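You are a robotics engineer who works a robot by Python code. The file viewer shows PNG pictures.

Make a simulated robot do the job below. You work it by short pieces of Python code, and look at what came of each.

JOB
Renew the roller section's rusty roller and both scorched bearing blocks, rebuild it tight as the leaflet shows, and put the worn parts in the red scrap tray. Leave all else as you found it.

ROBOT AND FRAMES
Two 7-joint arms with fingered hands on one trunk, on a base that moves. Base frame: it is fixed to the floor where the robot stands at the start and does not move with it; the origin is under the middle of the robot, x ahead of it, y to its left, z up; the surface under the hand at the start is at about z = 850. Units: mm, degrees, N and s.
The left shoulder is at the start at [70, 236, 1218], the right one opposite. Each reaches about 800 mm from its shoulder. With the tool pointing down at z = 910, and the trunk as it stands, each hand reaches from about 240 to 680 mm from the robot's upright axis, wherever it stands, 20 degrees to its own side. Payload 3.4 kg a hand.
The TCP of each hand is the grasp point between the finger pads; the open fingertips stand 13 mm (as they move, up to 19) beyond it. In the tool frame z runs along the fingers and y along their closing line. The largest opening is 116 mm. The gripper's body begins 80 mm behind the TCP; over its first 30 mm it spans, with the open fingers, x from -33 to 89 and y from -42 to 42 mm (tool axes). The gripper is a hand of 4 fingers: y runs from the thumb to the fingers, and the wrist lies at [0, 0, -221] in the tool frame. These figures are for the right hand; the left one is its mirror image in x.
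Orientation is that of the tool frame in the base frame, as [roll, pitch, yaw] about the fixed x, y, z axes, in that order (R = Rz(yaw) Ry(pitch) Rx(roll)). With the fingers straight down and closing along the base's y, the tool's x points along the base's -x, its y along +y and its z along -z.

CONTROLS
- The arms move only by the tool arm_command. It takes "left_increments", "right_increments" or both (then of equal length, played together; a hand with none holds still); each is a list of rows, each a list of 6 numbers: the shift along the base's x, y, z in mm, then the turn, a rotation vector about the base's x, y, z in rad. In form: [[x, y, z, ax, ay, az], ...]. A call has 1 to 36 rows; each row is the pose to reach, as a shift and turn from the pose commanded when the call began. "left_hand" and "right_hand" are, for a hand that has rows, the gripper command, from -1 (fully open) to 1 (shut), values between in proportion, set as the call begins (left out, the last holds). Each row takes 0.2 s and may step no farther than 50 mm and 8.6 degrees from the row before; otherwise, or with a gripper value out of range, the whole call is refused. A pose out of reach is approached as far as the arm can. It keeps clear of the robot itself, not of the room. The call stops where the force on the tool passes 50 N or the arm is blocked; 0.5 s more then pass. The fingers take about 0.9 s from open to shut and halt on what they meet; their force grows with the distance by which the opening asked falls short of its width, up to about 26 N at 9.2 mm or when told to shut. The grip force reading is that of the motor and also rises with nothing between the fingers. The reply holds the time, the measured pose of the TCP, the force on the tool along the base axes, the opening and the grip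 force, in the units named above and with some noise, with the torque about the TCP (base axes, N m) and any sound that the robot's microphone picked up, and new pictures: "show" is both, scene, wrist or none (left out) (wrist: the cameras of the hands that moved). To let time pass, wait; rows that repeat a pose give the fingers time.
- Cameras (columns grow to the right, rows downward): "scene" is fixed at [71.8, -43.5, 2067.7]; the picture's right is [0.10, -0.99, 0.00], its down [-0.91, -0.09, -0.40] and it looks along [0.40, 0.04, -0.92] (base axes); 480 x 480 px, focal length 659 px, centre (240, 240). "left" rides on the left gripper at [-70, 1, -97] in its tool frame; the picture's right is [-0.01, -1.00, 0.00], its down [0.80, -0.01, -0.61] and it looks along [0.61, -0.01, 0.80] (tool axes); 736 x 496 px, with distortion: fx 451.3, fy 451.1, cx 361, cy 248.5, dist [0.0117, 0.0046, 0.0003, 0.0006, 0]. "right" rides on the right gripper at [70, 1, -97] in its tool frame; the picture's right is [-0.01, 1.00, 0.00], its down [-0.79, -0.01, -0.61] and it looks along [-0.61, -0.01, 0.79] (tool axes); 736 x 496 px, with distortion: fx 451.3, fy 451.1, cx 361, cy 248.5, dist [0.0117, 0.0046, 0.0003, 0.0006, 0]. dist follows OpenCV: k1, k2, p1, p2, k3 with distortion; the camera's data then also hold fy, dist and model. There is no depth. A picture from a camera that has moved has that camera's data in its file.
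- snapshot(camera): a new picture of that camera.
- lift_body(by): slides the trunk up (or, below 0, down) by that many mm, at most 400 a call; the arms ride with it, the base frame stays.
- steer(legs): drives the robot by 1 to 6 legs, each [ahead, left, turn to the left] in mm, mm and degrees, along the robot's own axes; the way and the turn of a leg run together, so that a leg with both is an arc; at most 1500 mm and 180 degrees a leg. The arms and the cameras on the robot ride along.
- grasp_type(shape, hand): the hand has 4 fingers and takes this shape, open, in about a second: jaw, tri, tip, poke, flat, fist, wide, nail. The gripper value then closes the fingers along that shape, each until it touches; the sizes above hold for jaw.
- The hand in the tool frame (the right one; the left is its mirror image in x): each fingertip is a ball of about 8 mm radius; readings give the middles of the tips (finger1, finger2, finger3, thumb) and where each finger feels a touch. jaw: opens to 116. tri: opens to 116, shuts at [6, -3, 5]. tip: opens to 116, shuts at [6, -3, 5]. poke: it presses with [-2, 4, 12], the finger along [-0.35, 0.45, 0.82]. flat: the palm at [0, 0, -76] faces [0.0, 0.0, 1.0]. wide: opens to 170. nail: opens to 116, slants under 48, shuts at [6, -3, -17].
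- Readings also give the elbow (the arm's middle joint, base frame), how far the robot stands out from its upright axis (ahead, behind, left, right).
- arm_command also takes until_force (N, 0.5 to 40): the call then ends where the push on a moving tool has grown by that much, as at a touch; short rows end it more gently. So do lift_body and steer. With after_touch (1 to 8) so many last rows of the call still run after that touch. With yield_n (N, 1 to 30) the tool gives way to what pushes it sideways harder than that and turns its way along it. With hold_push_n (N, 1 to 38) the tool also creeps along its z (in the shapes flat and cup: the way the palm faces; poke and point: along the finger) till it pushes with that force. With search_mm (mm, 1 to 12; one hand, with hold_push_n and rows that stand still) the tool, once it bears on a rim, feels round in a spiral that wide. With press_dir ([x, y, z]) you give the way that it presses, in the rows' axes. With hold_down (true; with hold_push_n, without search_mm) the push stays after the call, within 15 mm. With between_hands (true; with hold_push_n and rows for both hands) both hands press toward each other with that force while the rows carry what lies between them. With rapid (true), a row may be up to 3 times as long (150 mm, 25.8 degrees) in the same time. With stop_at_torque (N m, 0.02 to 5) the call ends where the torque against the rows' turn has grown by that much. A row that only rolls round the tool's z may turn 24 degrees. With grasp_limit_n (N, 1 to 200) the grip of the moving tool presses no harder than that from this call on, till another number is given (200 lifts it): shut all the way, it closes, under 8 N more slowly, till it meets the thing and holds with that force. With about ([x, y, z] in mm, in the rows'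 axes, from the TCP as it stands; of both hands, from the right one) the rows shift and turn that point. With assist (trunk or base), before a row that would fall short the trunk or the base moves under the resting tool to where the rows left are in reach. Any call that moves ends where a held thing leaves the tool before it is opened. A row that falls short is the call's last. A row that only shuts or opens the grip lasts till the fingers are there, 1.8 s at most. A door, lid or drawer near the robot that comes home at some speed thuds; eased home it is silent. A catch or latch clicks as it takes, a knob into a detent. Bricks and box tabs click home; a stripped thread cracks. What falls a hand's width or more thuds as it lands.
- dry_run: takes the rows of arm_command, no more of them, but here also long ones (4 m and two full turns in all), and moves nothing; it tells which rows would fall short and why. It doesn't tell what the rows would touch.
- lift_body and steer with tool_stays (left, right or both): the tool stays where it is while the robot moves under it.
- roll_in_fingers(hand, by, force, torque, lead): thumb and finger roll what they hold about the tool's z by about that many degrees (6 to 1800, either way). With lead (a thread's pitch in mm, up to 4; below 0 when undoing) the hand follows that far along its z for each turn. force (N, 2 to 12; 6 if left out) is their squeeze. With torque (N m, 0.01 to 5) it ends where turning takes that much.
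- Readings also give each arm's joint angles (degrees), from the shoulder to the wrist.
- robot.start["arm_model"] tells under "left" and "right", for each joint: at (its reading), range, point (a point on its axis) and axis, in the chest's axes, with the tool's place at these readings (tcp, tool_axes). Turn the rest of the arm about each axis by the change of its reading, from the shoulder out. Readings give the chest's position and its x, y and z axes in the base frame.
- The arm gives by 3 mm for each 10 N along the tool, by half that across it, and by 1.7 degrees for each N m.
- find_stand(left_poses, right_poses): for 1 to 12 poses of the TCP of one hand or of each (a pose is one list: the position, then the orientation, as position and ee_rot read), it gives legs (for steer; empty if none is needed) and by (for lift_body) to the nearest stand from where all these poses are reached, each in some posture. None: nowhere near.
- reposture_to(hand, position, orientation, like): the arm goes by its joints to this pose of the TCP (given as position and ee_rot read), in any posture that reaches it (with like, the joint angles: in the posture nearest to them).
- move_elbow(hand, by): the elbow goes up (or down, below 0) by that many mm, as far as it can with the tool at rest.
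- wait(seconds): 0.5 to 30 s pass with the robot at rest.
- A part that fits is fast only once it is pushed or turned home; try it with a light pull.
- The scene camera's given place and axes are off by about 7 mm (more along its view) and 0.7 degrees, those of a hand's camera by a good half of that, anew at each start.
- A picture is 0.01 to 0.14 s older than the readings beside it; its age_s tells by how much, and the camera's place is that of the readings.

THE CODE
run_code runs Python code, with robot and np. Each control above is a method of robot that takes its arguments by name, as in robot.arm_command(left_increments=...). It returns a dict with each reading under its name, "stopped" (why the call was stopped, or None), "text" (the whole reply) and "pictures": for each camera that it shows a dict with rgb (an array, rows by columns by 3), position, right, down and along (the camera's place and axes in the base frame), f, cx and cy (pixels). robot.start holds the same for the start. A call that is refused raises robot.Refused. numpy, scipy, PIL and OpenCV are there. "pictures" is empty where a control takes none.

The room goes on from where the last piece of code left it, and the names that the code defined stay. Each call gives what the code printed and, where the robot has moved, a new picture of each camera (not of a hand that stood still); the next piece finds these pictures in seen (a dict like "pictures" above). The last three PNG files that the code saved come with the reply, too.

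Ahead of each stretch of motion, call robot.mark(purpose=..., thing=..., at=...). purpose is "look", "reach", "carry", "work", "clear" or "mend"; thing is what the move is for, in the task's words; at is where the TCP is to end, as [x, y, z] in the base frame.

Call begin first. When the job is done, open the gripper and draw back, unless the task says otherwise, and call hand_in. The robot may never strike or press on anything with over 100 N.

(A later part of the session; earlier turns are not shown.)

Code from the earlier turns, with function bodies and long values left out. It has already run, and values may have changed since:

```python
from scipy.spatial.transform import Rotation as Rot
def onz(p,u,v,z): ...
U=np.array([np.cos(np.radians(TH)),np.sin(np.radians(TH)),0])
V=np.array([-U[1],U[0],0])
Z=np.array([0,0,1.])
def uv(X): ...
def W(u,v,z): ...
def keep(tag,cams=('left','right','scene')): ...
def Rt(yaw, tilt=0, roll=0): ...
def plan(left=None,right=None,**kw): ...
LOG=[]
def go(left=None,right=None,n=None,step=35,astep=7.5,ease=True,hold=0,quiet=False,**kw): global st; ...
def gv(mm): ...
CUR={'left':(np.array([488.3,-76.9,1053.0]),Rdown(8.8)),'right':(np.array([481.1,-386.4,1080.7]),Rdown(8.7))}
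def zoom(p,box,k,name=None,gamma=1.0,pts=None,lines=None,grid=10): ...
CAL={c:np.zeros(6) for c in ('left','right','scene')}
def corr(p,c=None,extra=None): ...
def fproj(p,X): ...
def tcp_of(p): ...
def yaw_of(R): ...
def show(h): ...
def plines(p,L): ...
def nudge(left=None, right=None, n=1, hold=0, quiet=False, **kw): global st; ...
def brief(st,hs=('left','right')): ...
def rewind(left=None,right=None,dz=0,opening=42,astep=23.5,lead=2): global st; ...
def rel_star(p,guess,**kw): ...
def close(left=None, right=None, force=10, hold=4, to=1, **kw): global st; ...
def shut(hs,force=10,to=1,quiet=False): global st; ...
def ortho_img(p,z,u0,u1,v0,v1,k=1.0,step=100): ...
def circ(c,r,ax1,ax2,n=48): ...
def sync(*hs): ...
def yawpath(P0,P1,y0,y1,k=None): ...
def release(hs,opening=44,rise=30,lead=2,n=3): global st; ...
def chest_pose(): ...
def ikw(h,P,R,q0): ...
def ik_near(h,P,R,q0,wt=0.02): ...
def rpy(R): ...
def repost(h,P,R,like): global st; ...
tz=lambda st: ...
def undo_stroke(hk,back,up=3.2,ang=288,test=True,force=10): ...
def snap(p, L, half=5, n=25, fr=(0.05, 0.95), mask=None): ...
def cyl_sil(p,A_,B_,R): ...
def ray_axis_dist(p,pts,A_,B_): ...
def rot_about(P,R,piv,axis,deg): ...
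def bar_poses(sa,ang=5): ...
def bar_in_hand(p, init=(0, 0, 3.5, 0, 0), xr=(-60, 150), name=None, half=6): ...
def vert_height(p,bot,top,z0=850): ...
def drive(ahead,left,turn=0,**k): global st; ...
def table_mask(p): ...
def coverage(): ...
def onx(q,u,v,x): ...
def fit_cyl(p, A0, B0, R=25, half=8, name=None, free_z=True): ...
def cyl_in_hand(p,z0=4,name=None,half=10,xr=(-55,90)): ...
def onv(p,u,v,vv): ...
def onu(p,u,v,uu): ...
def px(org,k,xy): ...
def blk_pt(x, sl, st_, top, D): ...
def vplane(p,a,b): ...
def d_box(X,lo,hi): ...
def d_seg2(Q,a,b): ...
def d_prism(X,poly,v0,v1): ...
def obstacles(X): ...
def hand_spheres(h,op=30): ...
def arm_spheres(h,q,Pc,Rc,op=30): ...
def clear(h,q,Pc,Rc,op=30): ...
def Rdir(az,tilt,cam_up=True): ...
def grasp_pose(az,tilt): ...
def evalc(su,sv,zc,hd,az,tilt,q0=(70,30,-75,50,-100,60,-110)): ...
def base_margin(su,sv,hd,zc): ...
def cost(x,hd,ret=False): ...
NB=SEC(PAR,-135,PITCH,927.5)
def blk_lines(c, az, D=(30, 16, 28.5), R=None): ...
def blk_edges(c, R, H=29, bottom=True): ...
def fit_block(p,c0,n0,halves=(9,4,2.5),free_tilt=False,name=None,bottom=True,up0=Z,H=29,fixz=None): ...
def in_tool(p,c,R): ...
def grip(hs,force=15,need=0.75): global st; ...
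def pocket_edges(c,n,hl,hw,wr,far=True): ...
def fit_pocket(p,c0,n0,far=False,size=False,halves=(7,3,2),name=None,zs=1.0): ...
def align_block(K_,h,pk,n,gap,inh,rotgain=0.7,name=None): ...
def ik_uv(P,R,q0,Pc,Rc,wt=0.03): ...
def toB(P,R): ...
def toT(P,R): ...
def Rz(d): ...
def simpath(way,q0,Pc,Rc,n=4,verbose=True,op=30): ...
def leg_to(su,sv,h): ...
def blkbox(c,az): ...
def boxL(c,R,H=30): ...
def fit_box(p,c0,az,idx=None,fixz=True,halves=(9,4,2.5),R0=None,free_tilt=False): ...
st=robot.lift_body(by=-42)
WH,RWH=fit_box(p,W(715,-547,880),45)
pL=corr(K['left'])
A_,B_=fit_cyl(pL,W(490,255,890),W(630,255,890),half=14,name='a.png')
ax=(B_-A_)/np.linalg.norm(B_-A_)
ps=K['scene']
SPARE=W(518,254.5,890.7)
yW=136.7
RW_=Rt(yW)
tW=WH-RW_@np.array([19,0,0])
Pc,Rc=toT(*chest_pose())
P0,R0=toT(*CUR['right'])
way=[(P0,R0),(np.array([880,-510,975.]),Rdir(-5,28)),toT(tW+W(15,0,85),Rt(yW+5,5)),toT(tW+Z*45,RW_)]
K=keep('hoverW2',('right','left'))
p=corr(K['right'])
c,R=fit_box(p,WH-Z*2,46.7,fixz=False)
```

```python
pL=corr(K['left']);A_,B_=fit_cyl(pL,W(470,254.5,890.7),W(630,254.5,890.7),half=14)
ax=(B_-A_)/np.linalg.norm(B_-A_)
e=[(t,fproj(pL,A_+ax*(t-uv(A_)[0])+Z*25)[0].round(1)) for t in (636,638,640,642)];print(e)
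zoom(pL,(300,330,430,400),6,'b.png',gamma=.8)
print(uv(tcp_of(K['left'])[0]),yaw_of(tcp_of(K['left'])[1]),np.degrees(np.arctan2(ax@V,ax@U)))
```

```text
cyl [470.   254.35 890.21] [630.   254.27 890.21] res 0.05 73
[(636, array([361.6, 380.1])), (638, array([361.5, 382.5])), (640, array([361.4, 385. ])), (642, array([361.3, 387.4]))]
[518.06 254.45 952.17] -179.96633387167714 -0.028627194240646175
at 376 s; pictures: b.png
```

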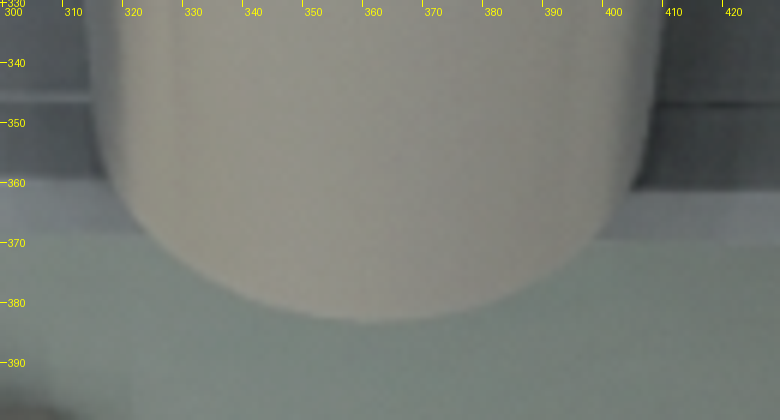

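```python
CUR['right']=tcp_of(K['right']);CUR['left']=tcp_of(K['left'])
yW=np.degrees(np.arctan2(uv(R[:,1])[1],uv(R[:,1])[0]))+90;RW_=Rt(yW);print(yW)
tW=c-RW_@np.array([18.8,0,0])-Z*1.0
tL=W(517.7,254.3,893.2)
go(right=[(tW+Z*16,RW_),(tW,RW_)],left=[(tL+Z*22,Rt(180)),(tL,Rt(180))],step=14)
ok=grip(['right'],force=15);print(ok)
okL=grip(['left'],force=200);print(okL)
K=keep('gripW2',('right','left'));p=corr(K['right']);P_,R_=tcp_of(K['right'])
c2,R2=fit_block(p,P_+R_@np.array([19,0,-2]),R_[:,0],free_tilt=True,name='a.png');print(in_tool(K['right'],c2,R2))
cyl_in_hand(K['left'],name='b.png')
```

```text
137.28862780198904
left: uvz [516.9 254.6 893.1] yaw -179.8 zax [0.0, -0.005, -1.0] F [ 0.7 -0.7  0.3] meanF None T [ 0.03 -0.03  0.04] open 72.0 g 0.0 q [47, 74, -57, 96, -102, 82, 100]
    tips [[-19.6, 43.6, 5.2], [19.6, 43.8, 4.7], [18.8, -44.5, 4.8], [-17.9, -44.9, 4.6]] touch None
right: uvz [ 701.7 -536.8  878. ] yaw 136.8 zax [0.001, -0.006, -1.0] F [-0.4  0.3 -0.7] meanF None T [-0.02  0.01 -0.04] open 42.1 g 0.1 q [65, 64, -78, 85, -100, 78, -16]
    tips [[19.4, 29.1, 4.3], [-19.7, 29.5, 5.0], [-19.3, -28.7, 5.1], [18.1, -29.6, 3.8]] touch None
right: uvz [ 701.8 -536.8  878.2] yaw 136.8 zax [0.003, -0.005, -1.0] F [0.3 0.5 0. ] meanF [-0.   0.2 -0. ] T [-0.02  0.05 -0.03] open 17.4 g 14.6 q [65, 65, -78, 85, -100, 78, -16]
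    tips [[18.5, 19.8, 4.0], [-19.0, 5.4, 3.5], [-18.7, -5.6, 3.7], [17.9, -20.2, 3.6]] touch [[18.9, 15.0, 4.2], None, None, [17.6, -14.9, 3.8]]
True
left: uvz [517.  254.8 892.6] yaw -179.9 zax [0.0, -0.005, -1.0] F [0.6 1.  0.5] meanF [-0.1  0.3  0.1] T [ 0.03 -0.    0.  ] open 44.1 g 26.4 q [47, 74, -57, 96, -102, 82, 100]
    tips [[-19.4, 29.9, 3.9], [19.3, 29.8, 5.6], [19.6, -29.2, 5.0], [-19.4, -28.6, 3.4]] touch [[-19.1, 26.6, 4.0], [19.4, 25.5, 4.5], [19.1, -24.4, 5.2], [-19.0, -24.5, 4.2]]
True
pics {'right': 159, 'left': 160}
block fit res 0.28 n 83 rot [ 1.29 -0.06 -0.13]
(array([18.56,  0.71, -2.47]), array([[ 1.  ,  0.  ,  0.  ],
       [ 0.  , -1.  ,  0.02],
       [-0.  , -0.02, -1.  ]]))
roller in hand: y 0.64 z 3.58 yaw 0.05 pitch -0.49 res 0.03 107
at 381 s; pictures: scene, right, left, a.png, b.png
```

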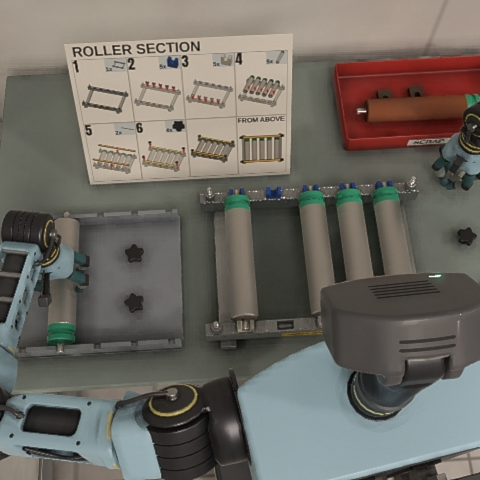

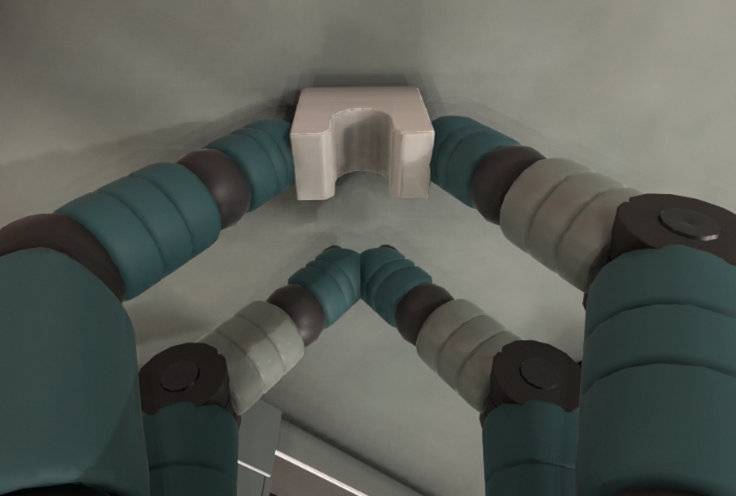

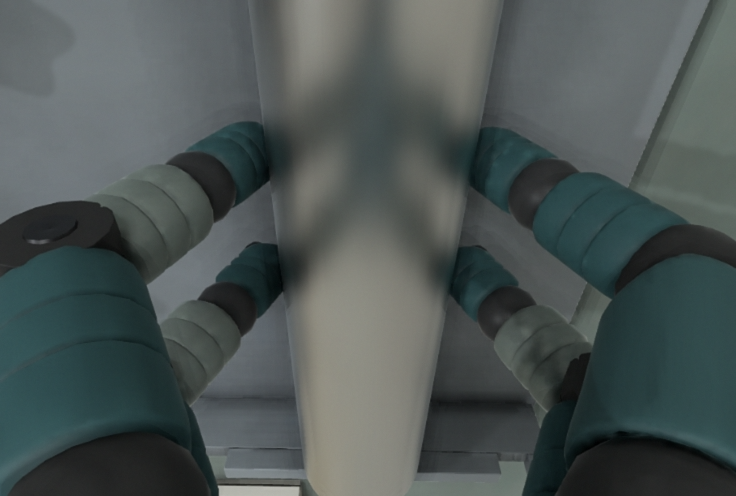

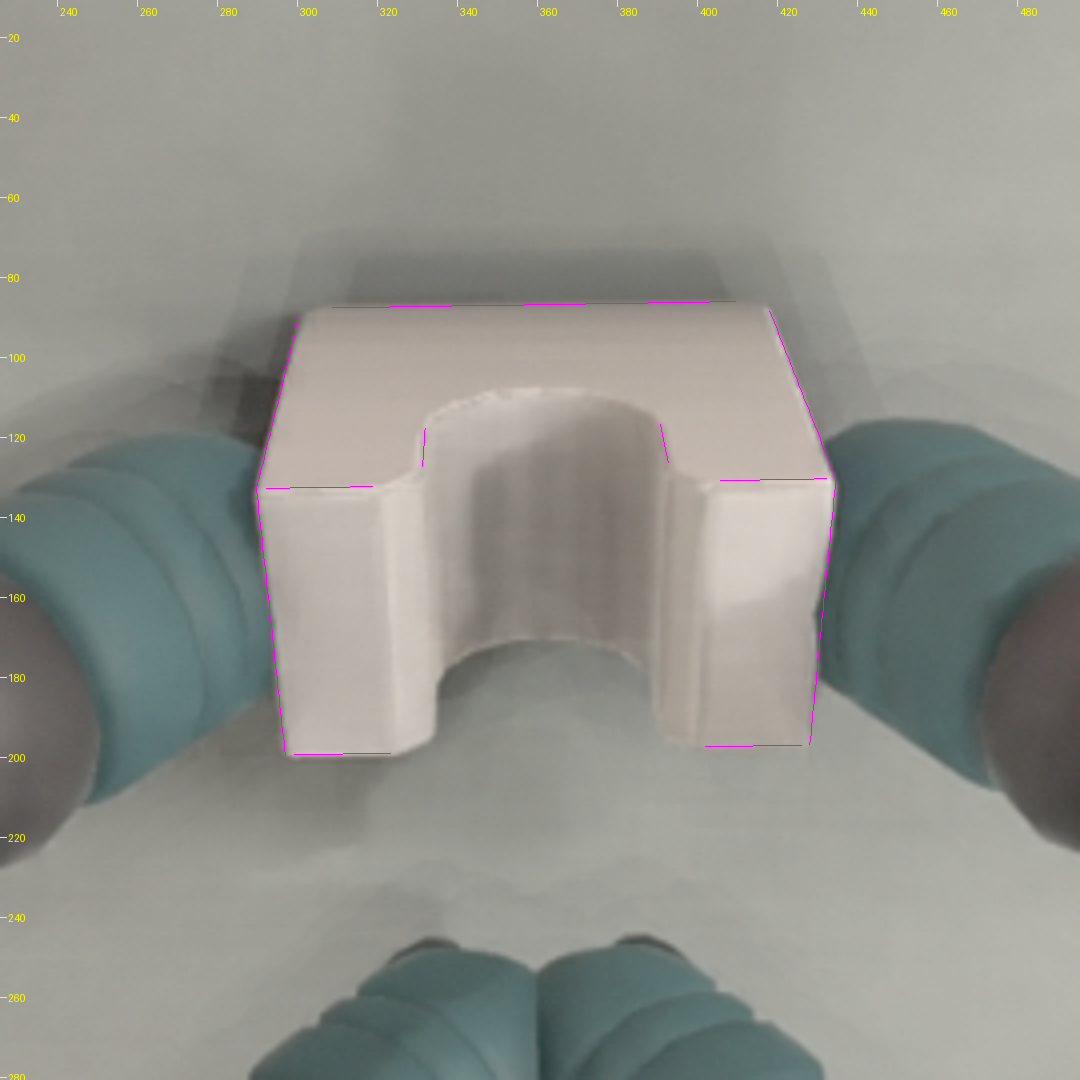

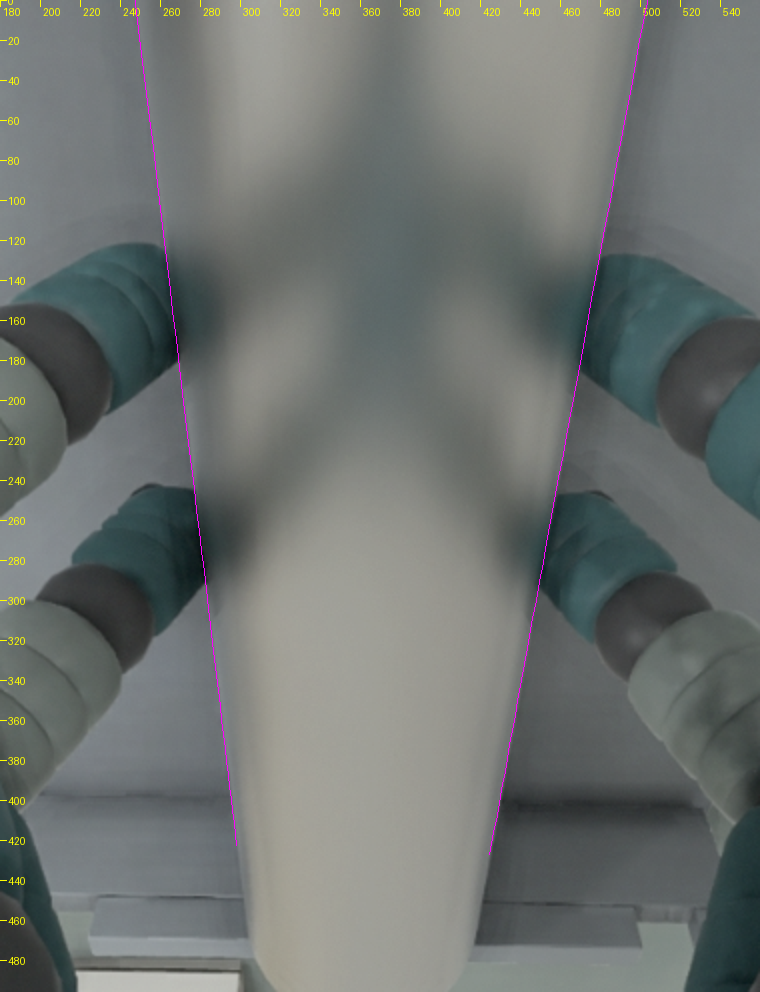

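```python
NP=NB.copy();NP[2]=908.9
hovP=NB+W(-18.6,-0.7,36)
Pc,Rc=toT(*chest_pose());P0,R0=toT(*CUR['right'])
way=[(P0,R0),(P0+[0,0,35],R0),(np.array([680,-505,1000.]),toT(P0,Rt(143))[1]),(np.array([530,-330,1010.]),toT(P0,Rt(162))[1]),(np.array([395,-175,1000.]),toT(P0,Rt(179))[1]),toT(hovP,Rt(180))]
o=simpath(way,st['right_joint angles'],Pc,Rc,n=2,op=30)
PL0=CUR['left'][0]
wl=[(PL0+Z*25,Rt(180)),(PL0+W(0,-5,90),Rt(172))]+yawpath(PL0+W(0,-5,90),W(525,190,1000),172,0)
pl=plan(right=[toB(*w) for w in way[1:]],left=wl,step=32);print(len(pl['left_increments']));print(robot.dry_run(**pl)['text'])
```

```text
[ 701. -536.  898.] err 0.0 [67, 65, -77, 86, -99, 81, -17] {'card': 277, 'gusset': 364, 'wall': 276, 'tray': 45, 'section': 35, 'table': 59}
[ 701. -536.  915.] err 0.0 [68, 66, -77, 87, -98, 83, -17] {'card': 279, 'gusset': 366, 'wall': 276, 'tray': 53, 'section': 36, 'table': 77}
[ 690. -521.  958.] err 0.0 [72, 67, -75, 93, -97, 89, -16] {'card': 274, 'gusset': 358, 'wall': 284, 'tray': 81, 'section': 28, 'table': 119}
[ 680. -505. 1000.] err 0.0 [76, 68, -73, 97, -95, 95, -15] {'card': 273, 'gusset': 353, 'wall': 292, 'tray': 116, 'section': 43, 'table': 161}
[ 605. -418. 1005.] err 0.0 [76, 66, -73, 118, -93, 96, -2] {'card': 244, 'gusset': 312, 'wall': 361, 'tray': 180, 'section': 44, 'table': 166}
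[ 530. -330. 1010.] err 0.0 [77, 55, -74, 130, -93, 99, 12] {'card': 255, 'gusset': 299, 'wall': 431, 'tray': 252, 'section': 49, 'table': 171}
[ 462. -252. 1005.] err 0.0 [78, 36, -78, 133, -94, 100, 24] {'card': 291, 'gusset': 316, 'wall': 479, 'tray': 311, 'section': 44, 'table': 166}
[ 395. -175. 1000.] err 0.0 [78, 14, -83, 127, -96, 100, 33] {'card': 341, 'gusset': 350, 'wall': 462, 'tray': 314, 'section': 39, 'table': 161}
[ 388. -168.  982.] err 0.0 [77, 12, -86, 126, -99, 99, 33] {'card': 338, 'gusset': 346, 'wall': 464, 'tray': 310, 'section': 21, 'table': 143}
[ 381. -160.  964.] err 0.0 [76, 11, -88, 125, -102, 97, 33] {'card': 335, 'gusset': 342, 'wall': 466, 'tray': 306, 'section': 2, 'table': 125}
29
left hand would fall short: row 29 (row 29: joint 6, 7 at its end (1 is at the shoulder); short by 2.0 mm and 115.0 degrees; another posture of the arm reaches the last pose; with assist the robot looks for a place from which the rows are in reach)
left fingertips at the last pose, as now bent (base frame): [[505.0, 298.0, 996.0], [468.0, 293.0, 995.0], [476.0, 234.0, 994.0], [514.0, 240.0, 996.0]]
right fingertips at the last pose, as now bent (base frame): [[422.0, -119.0, 958.0], [383.0, -110.0, 958.0], [381.0, -100.0, 958.0], [416.0, -80.0, 958.0]]
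at 381 s; pictures: scene
```

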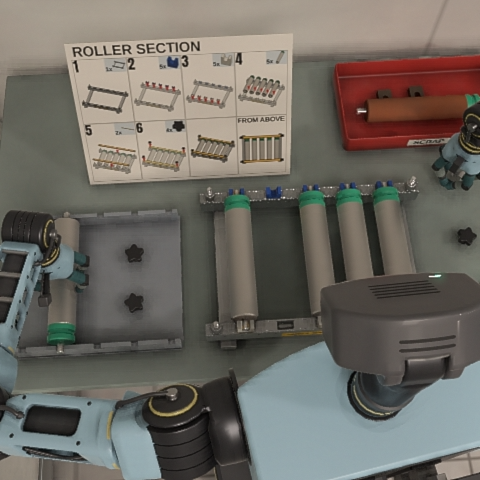

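```python
wl=[(PL0+Z*25,Rt(180)),(PL0+W(0,-5,90),Rt(172))]+yawpath(PL0+W(0,-5,90),W(525,190,1000),172,15)
wr=[toB(*w) for w in way[1:]]
pl=plan(right=wr,left=wl,step=32);t=robot.dry_run(**pl)['text'];print(t)
if t.startswith('every row'):
    robot.mark(purpose='carry',thing='spare white bearing block (right hand) and spare roller (left hand)',at=[float(a) for a in NB+W(-18.6,0,-2)])
    go(right=wr,left=wl,step=32)
    K=keep('overNP',('right','left','scene'))
    tg,inh=align_block(K,'right',NP,U,4,(18.6,0.7,-2.5),name='a')
    cyl_in_hand(K['left'])
```

```text
every row is in reach
left fingertips at the last pose, as now bent (base frame): [[496.0, 301.0, 996.0], [462.0, 286.0, 995.0], [485.0, 231.0, 994.0], [520.0, 247.0, 996.0]]
right fingertips at the last pose, as now bent (base frame): [[422.0, -119.0, 958.0], [383.0, -110.0, 958.0], [381.0, -100.0, 958.0], [416.0, -80.0, 958.0]]
left: uvz [524.  189.3 998.9] yaw 15.2 zax [-0.003, -0.003, -1.0] F [-0.9 -0.5 -5.8] meanF None T [0.02 0.04 0.  ] open 44.1 g 25.7 q [59, 71, -54, 108, -97, 99, -52]
    tips [[-19.4, 29.9, 3.9], [19.3, 29.8, 5.6], [19.6, -29.2, 5.0], [-19.4, -28.6, 3.4]] touch [[-19.1, 25.7, 5.0], [18.4, 26.0, 4.5], [19.8, -23.8, 4.9], [-19.2, -23.7, 4.4]]
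right: uvz [ 380.5 -160.4  962.9] yaw 179.8 zax [-0.005, -0.002, -1.0] F [0.2 0.2 0.2] meanF None T [ 0.02 -0.01  0.  ] open 17.1 g 14.5 q [76, 11, -89, 125, -102, 97, 34]
    tips [[18.5, 19.8, 4.0], [-19.0, 5.4, 3.5], [-18.7, -5.6, 3.7], [17.3, -20.6, 3.9]] touch [[18.8, 14.8, 3.8], None, None, [17.9, -15.1, 3.6]]
pics {'right': 161, 'left': 162, 'scene': 163}
block fit res 0.19 n 72 rot [ 0.32 -0.06 -0.09]
pocket [ 399.26 -159.44  902.07] yaw 0.16 [15.56  8.54 11.2 ] res 0.26 [14, 14, 14, 14]
in hand [19.17  0.25 -4.31] bottom - pocket [ 1.93 -0.45 34.59] turn [-0.32  0.03  0.48]
roller in hand: y 0.62 z 4.42 yaw 0.02 pitch -0.51 res 0.04 99
at 388 s; pictures: scene, right, left, a.png, b.png
```

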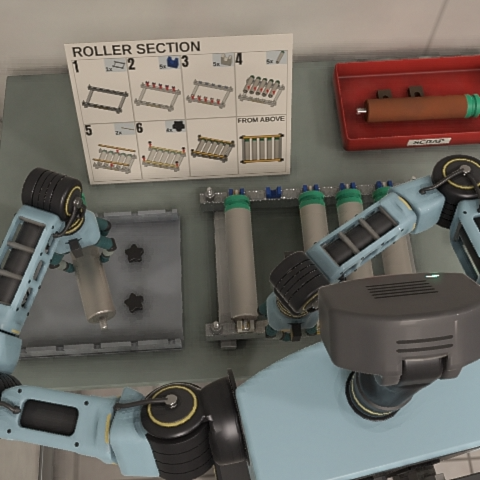

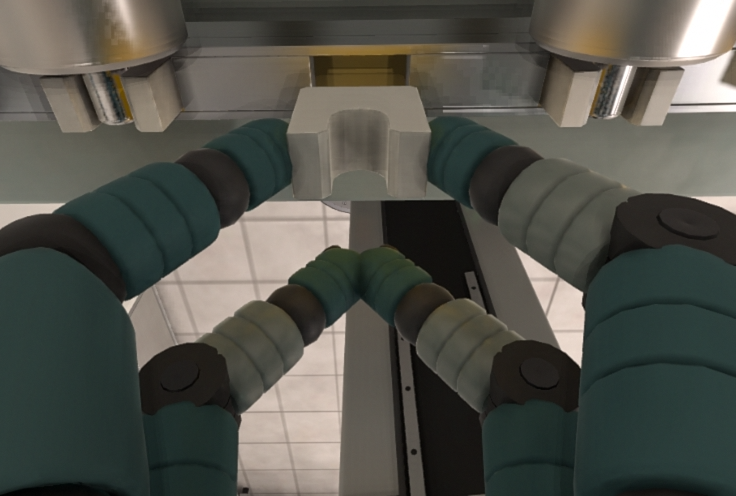

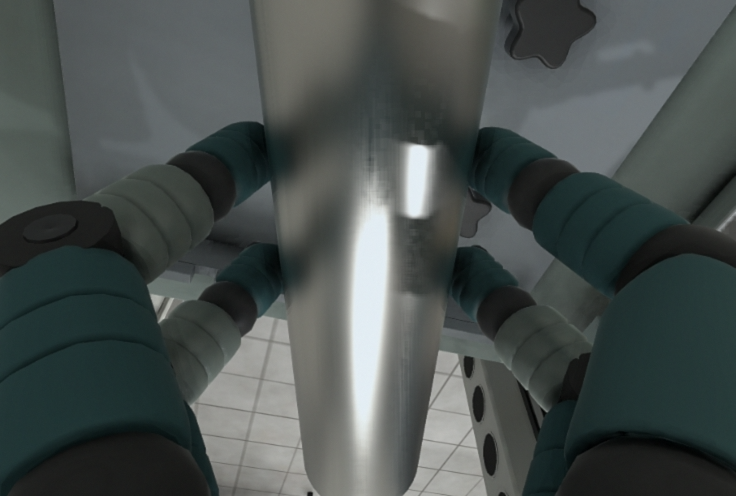

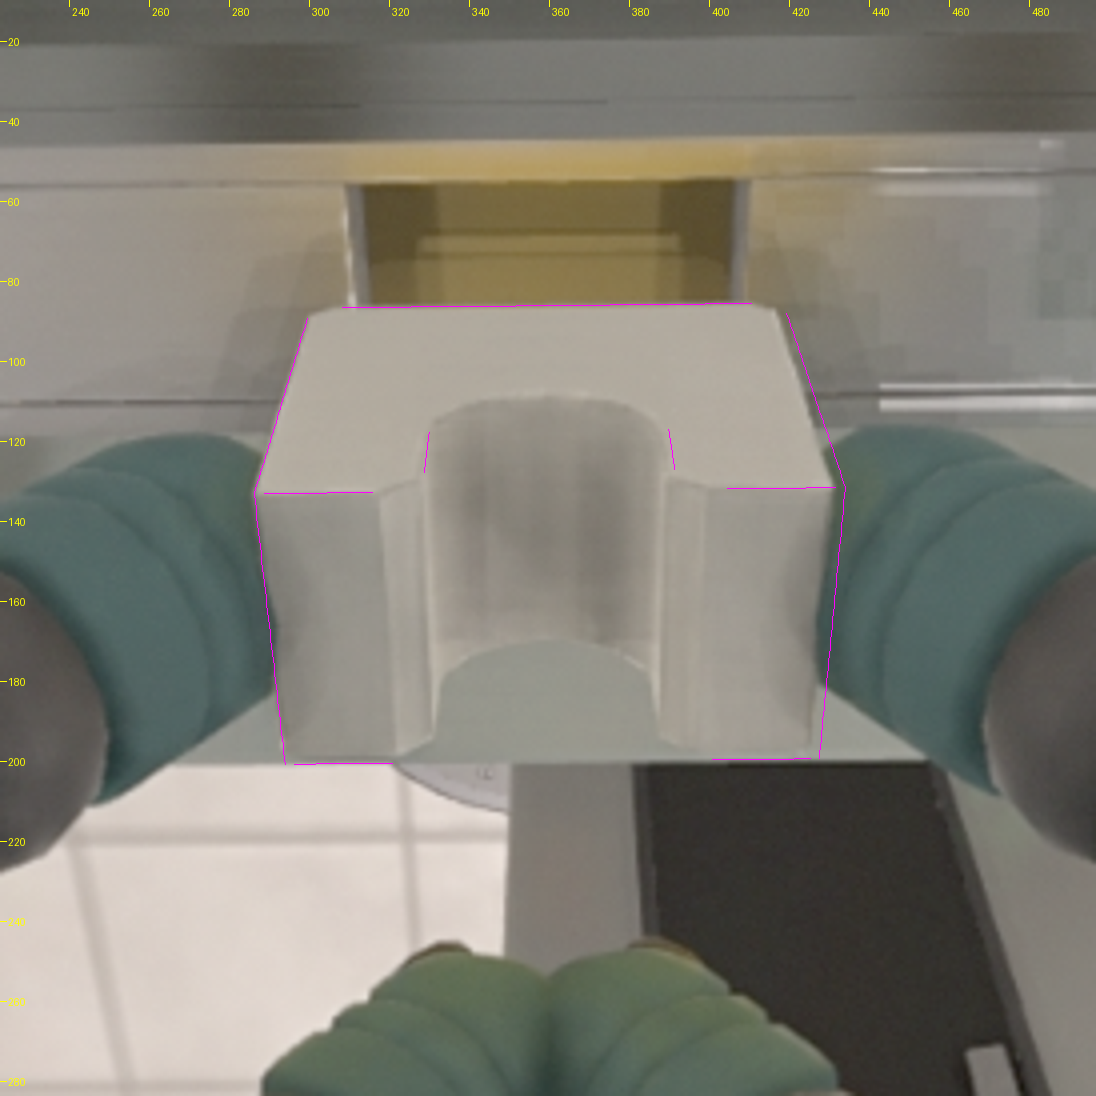

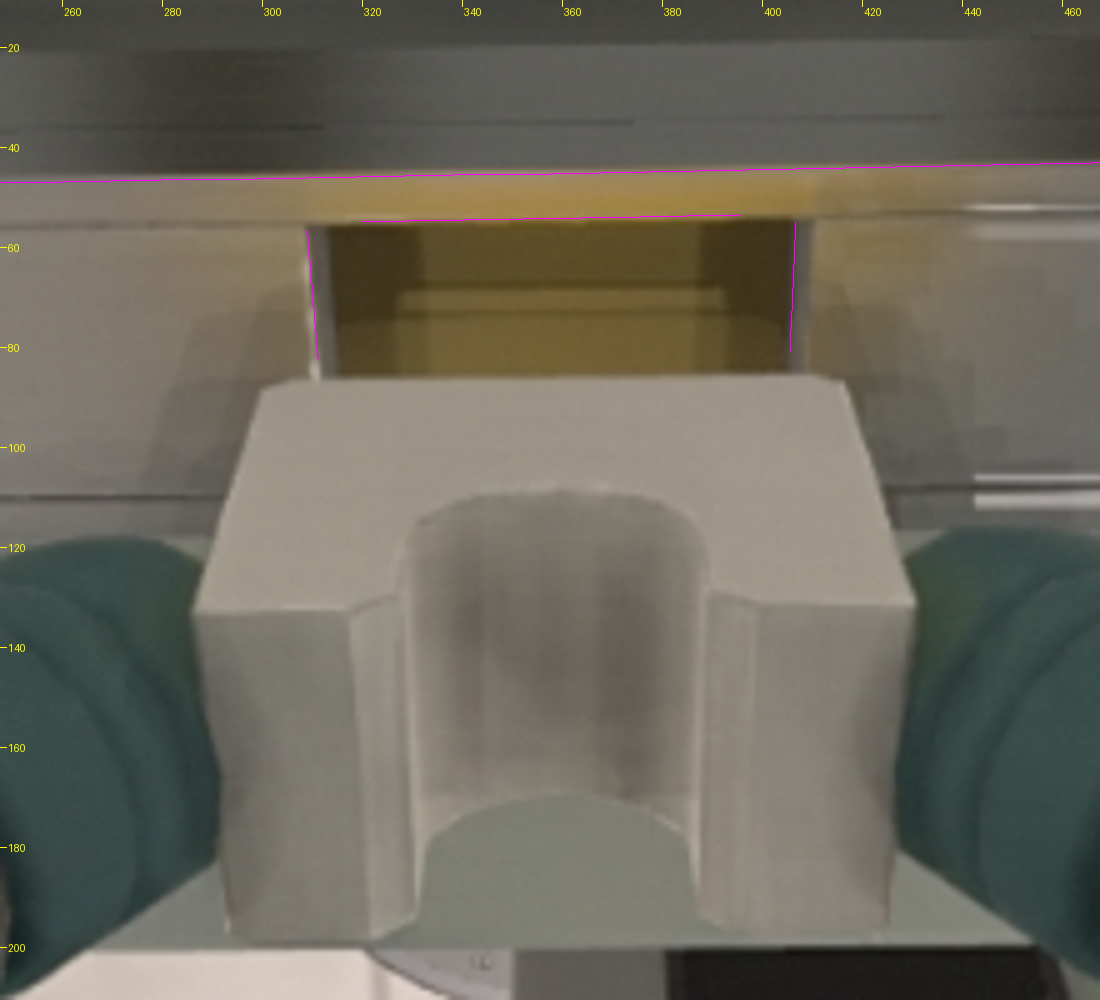

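```python
p=corr(K['right']);P_,R_=tcp_of(K['right']);print(uv(P_))
c,R=fit_block(p,P_+R_@np.array([18.56,-0.1,-2.47]),R_[:,0],free_tilt=True,halves=(2.5,2),name='a.png');print(in_tool(K['right'],c,R))
for z in (908,909,910):
    a=uv(onz(p,309.3,55.4,z));b=uv(onz(p,409.8,54,z));print(z,a.round(2),b.round(2),'width %.2f'%np.linalg.norm(a-b),'centre',((a+b)/2-[8.54,0,0]).round(2))
print('bottom',uv(c-R[:,2]*30))
pk=fit_pocket(p,W(400.8,-160,909),U,halves=(2,2),name='b.png',zs=3)
```

```text
[ 381.98 -159.73  962.37]
block fit res 0.18 n 68 rot [ 0.34 -0.47 -0.04]
(array([18.29, -0.07, -2.08]), array([[ 1.  ,  0.  , -0.01],
       [ 0.  , -1.  ,  0.01],
       [-0.01, -0.01, -1.  ]]))
908 [ 409.18 -144.6   908.  ] [ 409.15 -175.32  908.  ] width 30.72 centre [ 400.63 -159.96  908.  ]
909 [ 409.43 -144.71  909.  ] [ 409.41 -175.22  909.  ] width 30.51 centre [ 400.88 -159.96  909.  ]
910 [ 409.69 -144.82  910.  ] [ 409.66 -175.12  910.  ] width 30.30 centre [ 401.13 -159.97  910.  ]
bottom [ 400.52 -159.56  934.44]
pocket [ 400.47 -159.96  906.93] yaw -0.03 [15.56  8.54 11.2 ] res 0.25 [14, 12, 7, 14]
at 388 s; pictures: a.png, b.png
```

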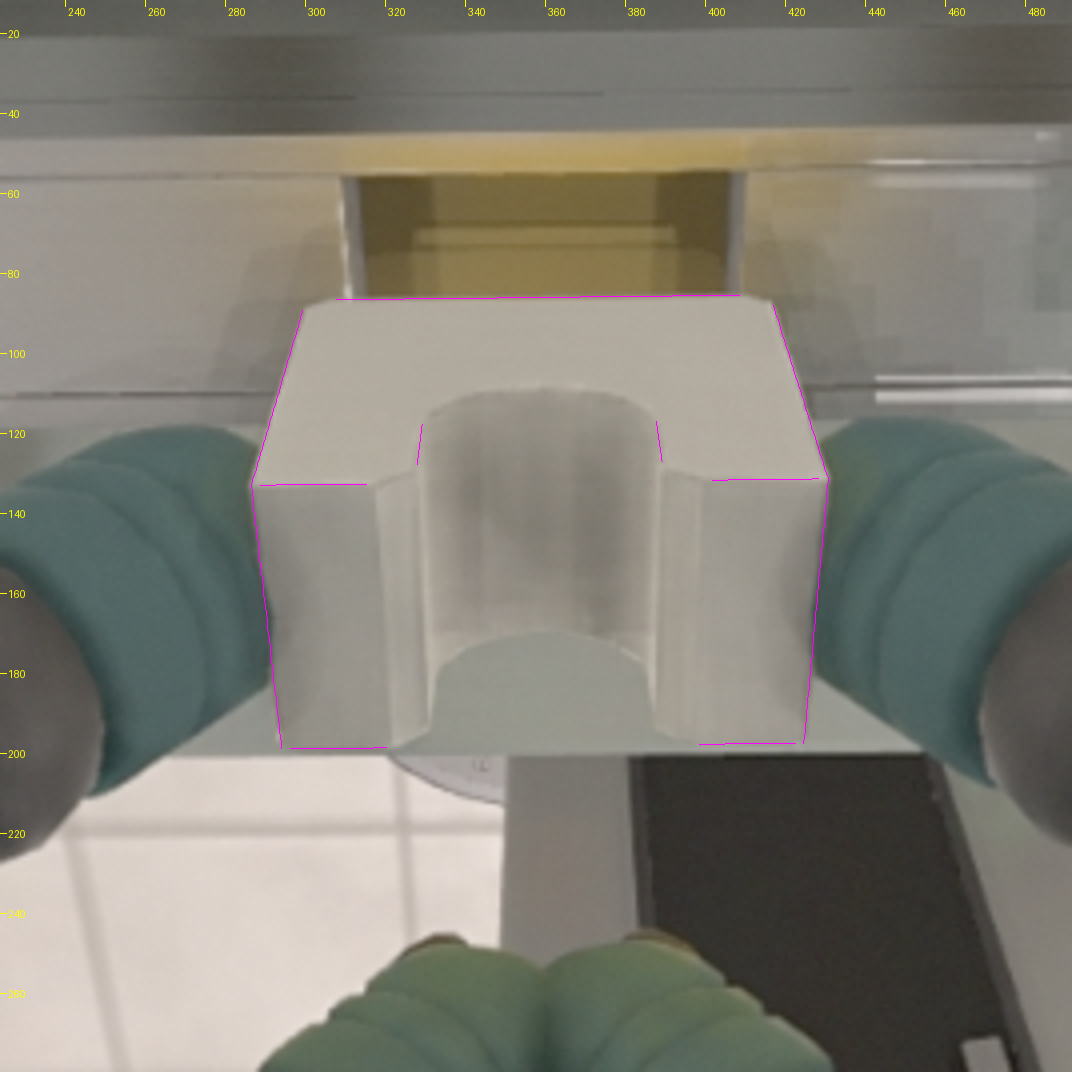

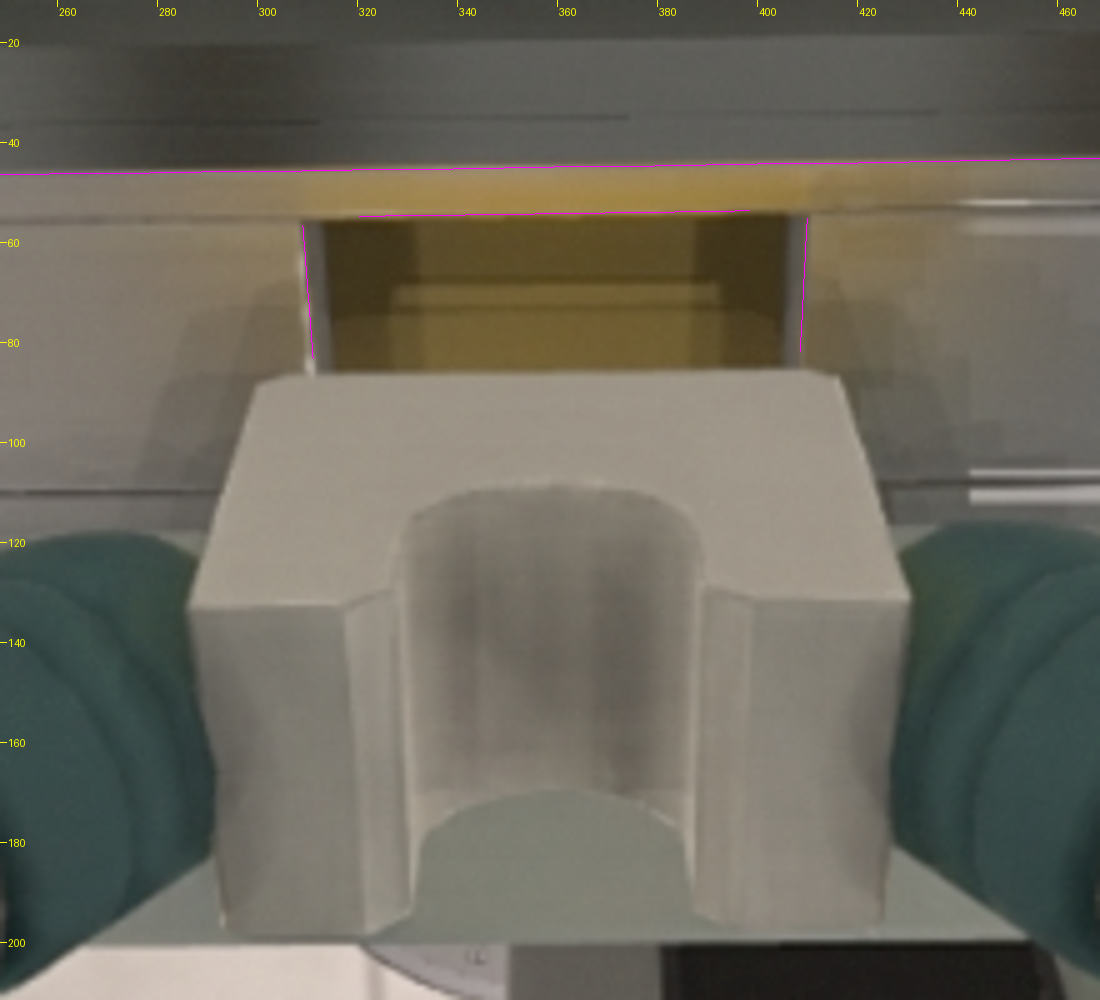

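```python
CUR['right']=(P_,R_)
Q=Rot.from_rotvec(Z*np.radians(0.2)).as_matrix()
go(right=[(P_+W(-0.1,-0.4,-22.5),Q@R_)],step=10)
K=keep('atNP',('right',));p=corr(K['right']);P_,R_=tcp_of(K['right'])
c,R=fit_block(p,P_+R_@np.array([18.3,-0.1,-2.1]),R_[:,0],free_tilt=True,halves=(2.5,2));print(in_tool(K['right'],c,R))
bot=c-R[:,2]*30;print('bottom',uv(bot))
pk=fit_pocket(p,bot-Z*4.5,U,halves=(5,2,2),name='b.png',zs=2);print(uv(bot-pk[0]))
```

```text
right: uvz [ 381.5 -160.7  940.3] yaw 179.8 zax [-0.005, -0.002, -1.0] F [-0.3  0.6 -0.1] meanF None T [ 0.    0.03 -0.01] open 17.1 g 15.4 q [74, 11, -92, 125, -106, 94, 33]
    tips [[18.5, 19.8, 4.0], [-19.0, 5.4, 3.5], [-18.7, -5.6, 3.7], [17.3, -20.6, 3.9]] touch [[18.7, 14.8, 3.7], None, None, [18.5, -15.5, 4.1]]
pics {'right': 164}
block fit res 0.14 n 65 rot [-0.03 -0.41  0.03]
(array([18.21, -0.14, -1.91]), array([[ 1.  , -0.  , -0.01],
       [-0.  , -1.  ,  0.  ],
       [-0.01, -0.  , -1.  ]]))
bottom [ 400.84 -159.02  913.87]
pocket [ 401.12 -158.97  913.14] yaw -0.10 [15.56  8.54 11.2 ] res 0.30 [14, 10, 4, 5]
[-0.28 -0.05  0.73]
at 389 s; pictures: scene, right, b.png
```

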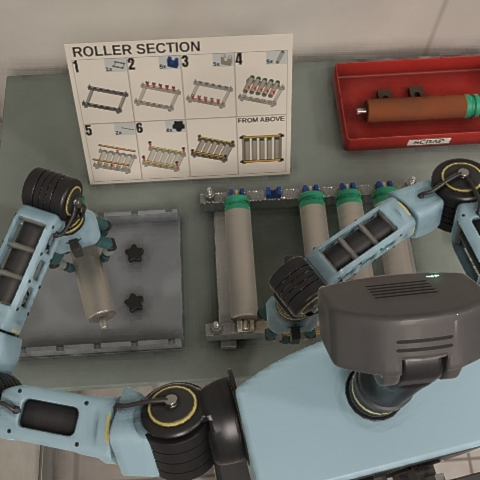

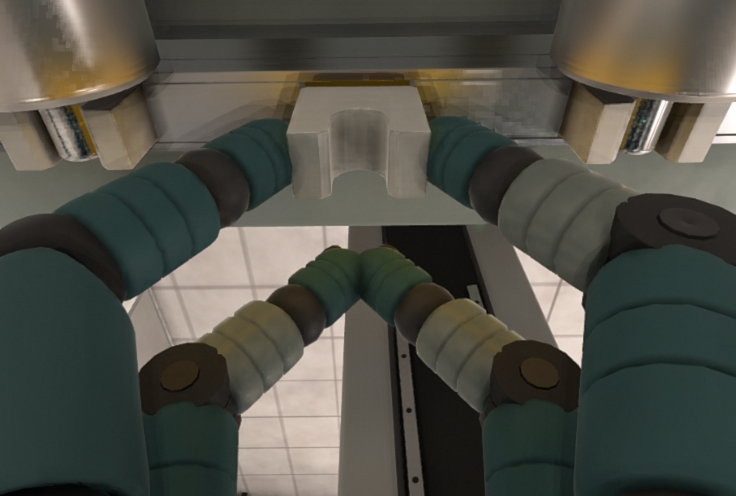

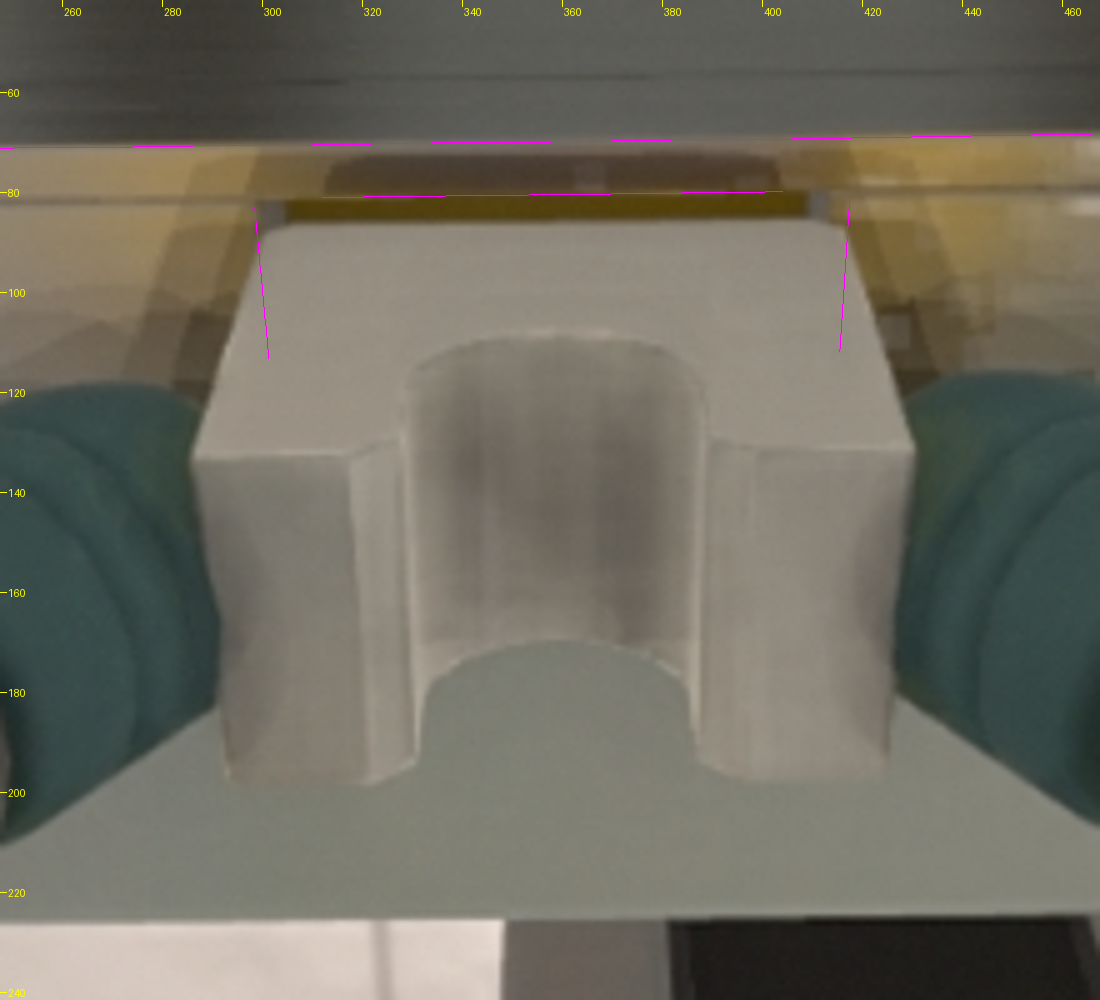

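```python
zoom(p,(285,65,325,95),16,'a.png',gamma=.8,grid=5);zoom(p,(395,65,435,95),16,'b.png',gamma=.8,grid=5)
for z in (907,908,909,910):
    a=uv(onz(p,300.3,81.2,z));b=uv(onz(p,413.4,79.6,z));print(z,'width %.2f'%np.linalg.norm(a-b),'bottom - pocket',(uv(bot)-((a+b)/2-[8.54,0,0])).round(2))
```

```text
907 width 31.00 bottom - pocket [ 1.58 -0.4   6.87]
908 width 30.76 bottom - pocket [ 1.27 -0.39  5.87]
909 width 30.51 bottom - pocket [ 0.96 -0.38  4.87]
910 width 30.27 bottom - pocket [ 0.66 -0.37  3.87]
at 389 s; pictures: a.png, b.png
```

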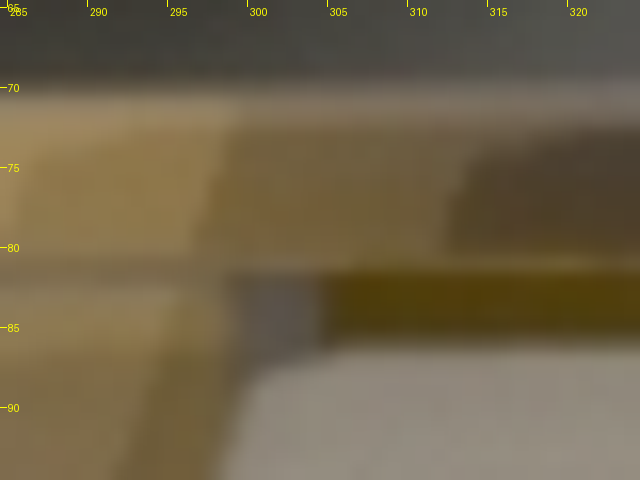

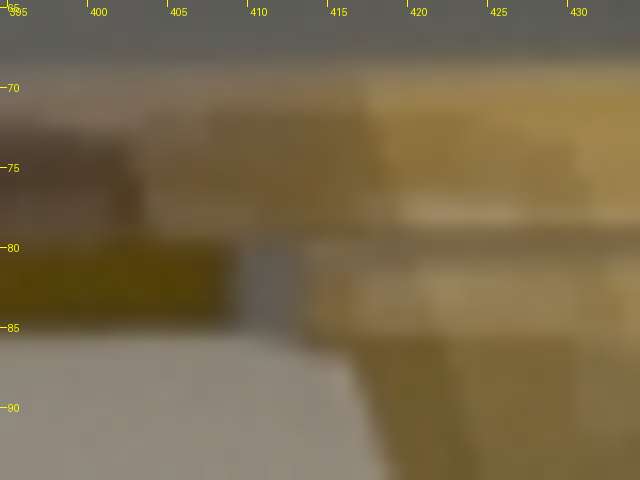

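```python
robot.mark(purpose='work',thing='spare white bearing block into the near pocket',at=[float(a) for a in NB+W(-18.3,0,-3)])
rows=[list(W(-1.3,0.45,-2))+[0,0,0]]+[list(W(-1.3-0.04*d,0.45,-2-d))+[0,0,0] for d in (2,4,6,8,10,12,14,16,18,20)]
st=robot.arm_command(right_increments=[[float(a) for a in r] for r in rows],until_force=5);LOG.append(st);brief(st,['right']);sync('right')
K=keep('inNP',('right',));p=corr(K['right']);P_,R_=tcp_of(K['right'])
c,R=fit_block(p,P_+R_@np.array([18.3,-0.1,-2.5]),R_[:,0],free_tilt=True,halves=(4,2),bottom=False,name='a.png');print(uv(c),in_tool(K['right'],c,R))
```

```text
STOPPED: stopped in row 6 (right hand): the force on the tool changed by as much as was asked; the commanded pose now lies on the row's line, as far along as the tool got
right: uvz [ 379.9 -160.9  933.6] yaw 179.8 zax [-0.003, -0.002, -1.0] F [1.5 0.8 0. ] meanF None T [ 0.   -0.04  0.02] open 17.2 g 14.9 q [74, 11, -93, 124, -107, 94, 33]
    tips [[18.5, 19.8, 4.0], [-19.0, 5.4, 3.5], [-18.7, -5.6, 3.7], [19.1, -20.1, 2.9]] touch [[19.0, 15.0, 4.0], None, None, [18.9, -14.5, 4.0]]
   stopped in row 6 (right hand) : the force on the tool changed by as much as was asked; the commanded pose now lies on the row's line, as far along as the tool got
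pics {'right': 165}
block fit res 0.18 n 56 rot [-0.32 -3.27  0.21]
[ 397.64 -160.77  936.55] (array([18.04, -0.35, -2.03]), array([[ 1.  , -0.  , -0.06],
       [-0.  , -1.  , -0.  ],
       [-0.06,  0.  , -1.  ]]))
at 391 s; pictures: scene, right, a.png
```

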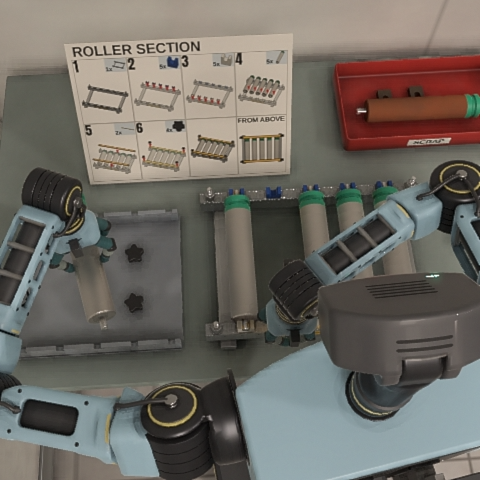

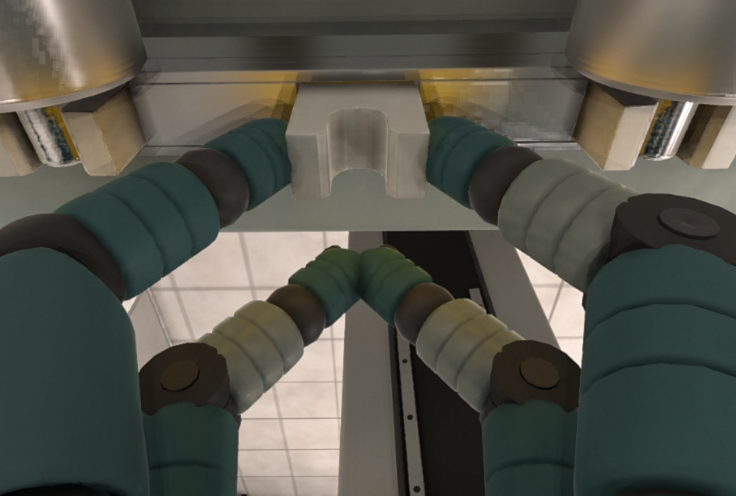

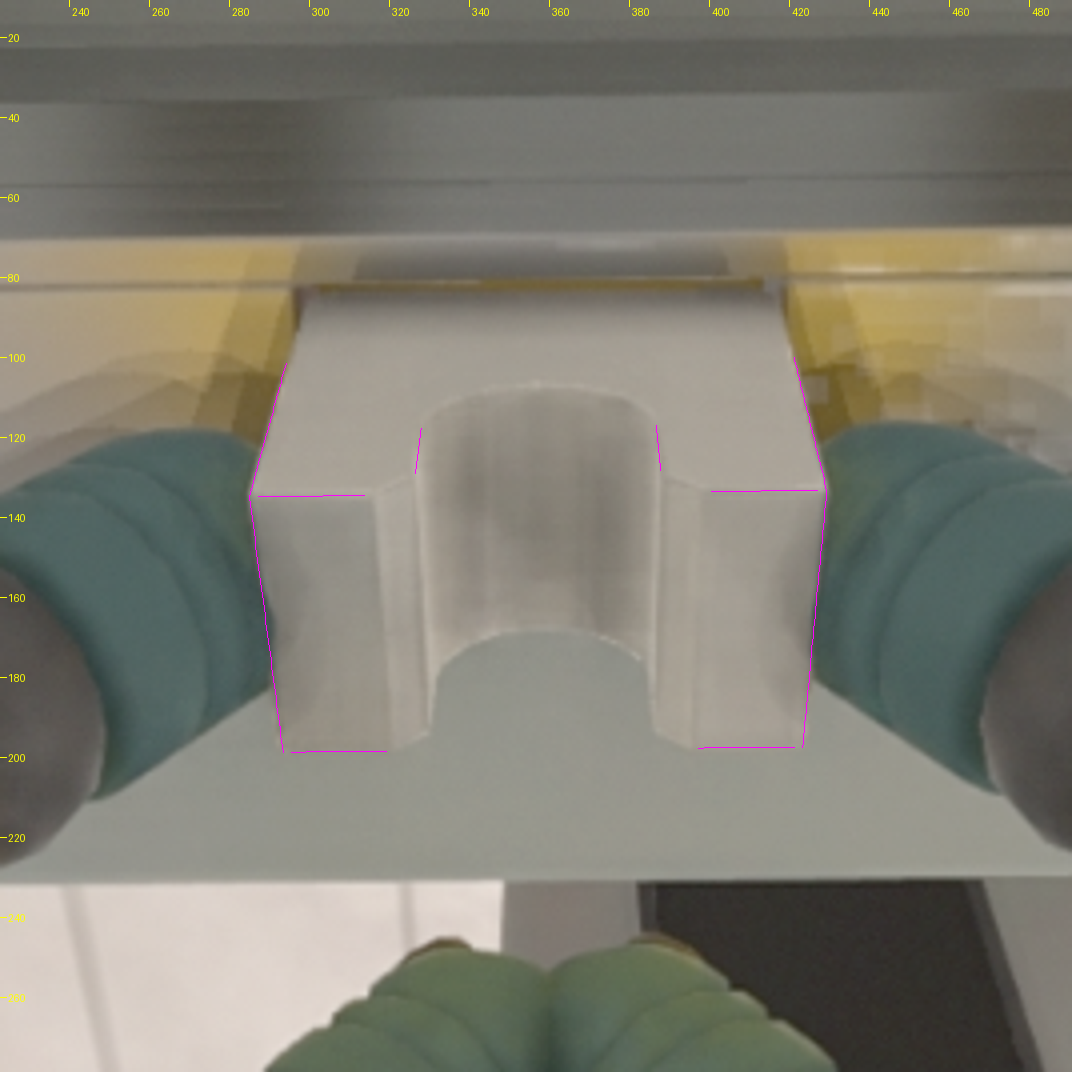

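```python
rows=[list(W(1.9,0.25,-0.5))+[0,0,0]]+[list(W(1.9,0.25,-0.5-d))+[0,0,0] for d in (2,4,6,8,10,12,13.5)]
st=robot.arm_command(right_increments=[[float(a) for a in r] for r in rows],until_force=6);LOG.append(st);brief(st,['right']);sync('right')
K=keep('inNP2',('right',));p=corr(K['right']);P_,R_=tcp_of(K['right'])
c,R=fit_block(p,P_+R_@np.array([18.3,-0.1,-2.5]),R_[:,0],free_tilt=True,halves=(4,2),bottom=False,name='a.png');print(uv(c),in_tool(K['right'],c,R))
```

```text
STOPPED: stopped in row 8 (right hand): the force on the tool changed by as much as was asked; the commanded pose now lies on the row's line, as far along as the tool got
right: uvz [ 382.6 -160.2  922.6] yaw 179.8 zax [-0.003, -0.002, -1.0] F [-0.7 -0.6  1.9] meanF None T [ 0.03 -0.05 -0.02] open 17.2 g 15.1 q [73, 11, -95, 124, -108, 93, 33]
    tips [[18.5, 19.8, 4.0], [-19.0, 5.4, 3.5], [-18.7, -5.6, 3.7], [17.7, -19.0, 4.7]] touch [[19.0, 15.5, 3.8], None, None, [18.3, -15.4, 3.9]]
   stopped in row 8 (right hand) : the force on the tool changed by as much as was asked; the commanded pose now lies on the row's line, as far along as the tool got
pics {'right': 166}
block fit res 0.19 n 58 rot [-1.15 -2.2   0.24]
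[ 399.54 -159.37  926.62] (array([17.96, -0.43, -2.3 ]), array([[ 1.  , -0.  , -0.04],
       [-0.  , -1.  , -0.02],
       [-0.04,  0.02, -1.  ]]))
at 393 s; pictures: scene, right, a.png
```

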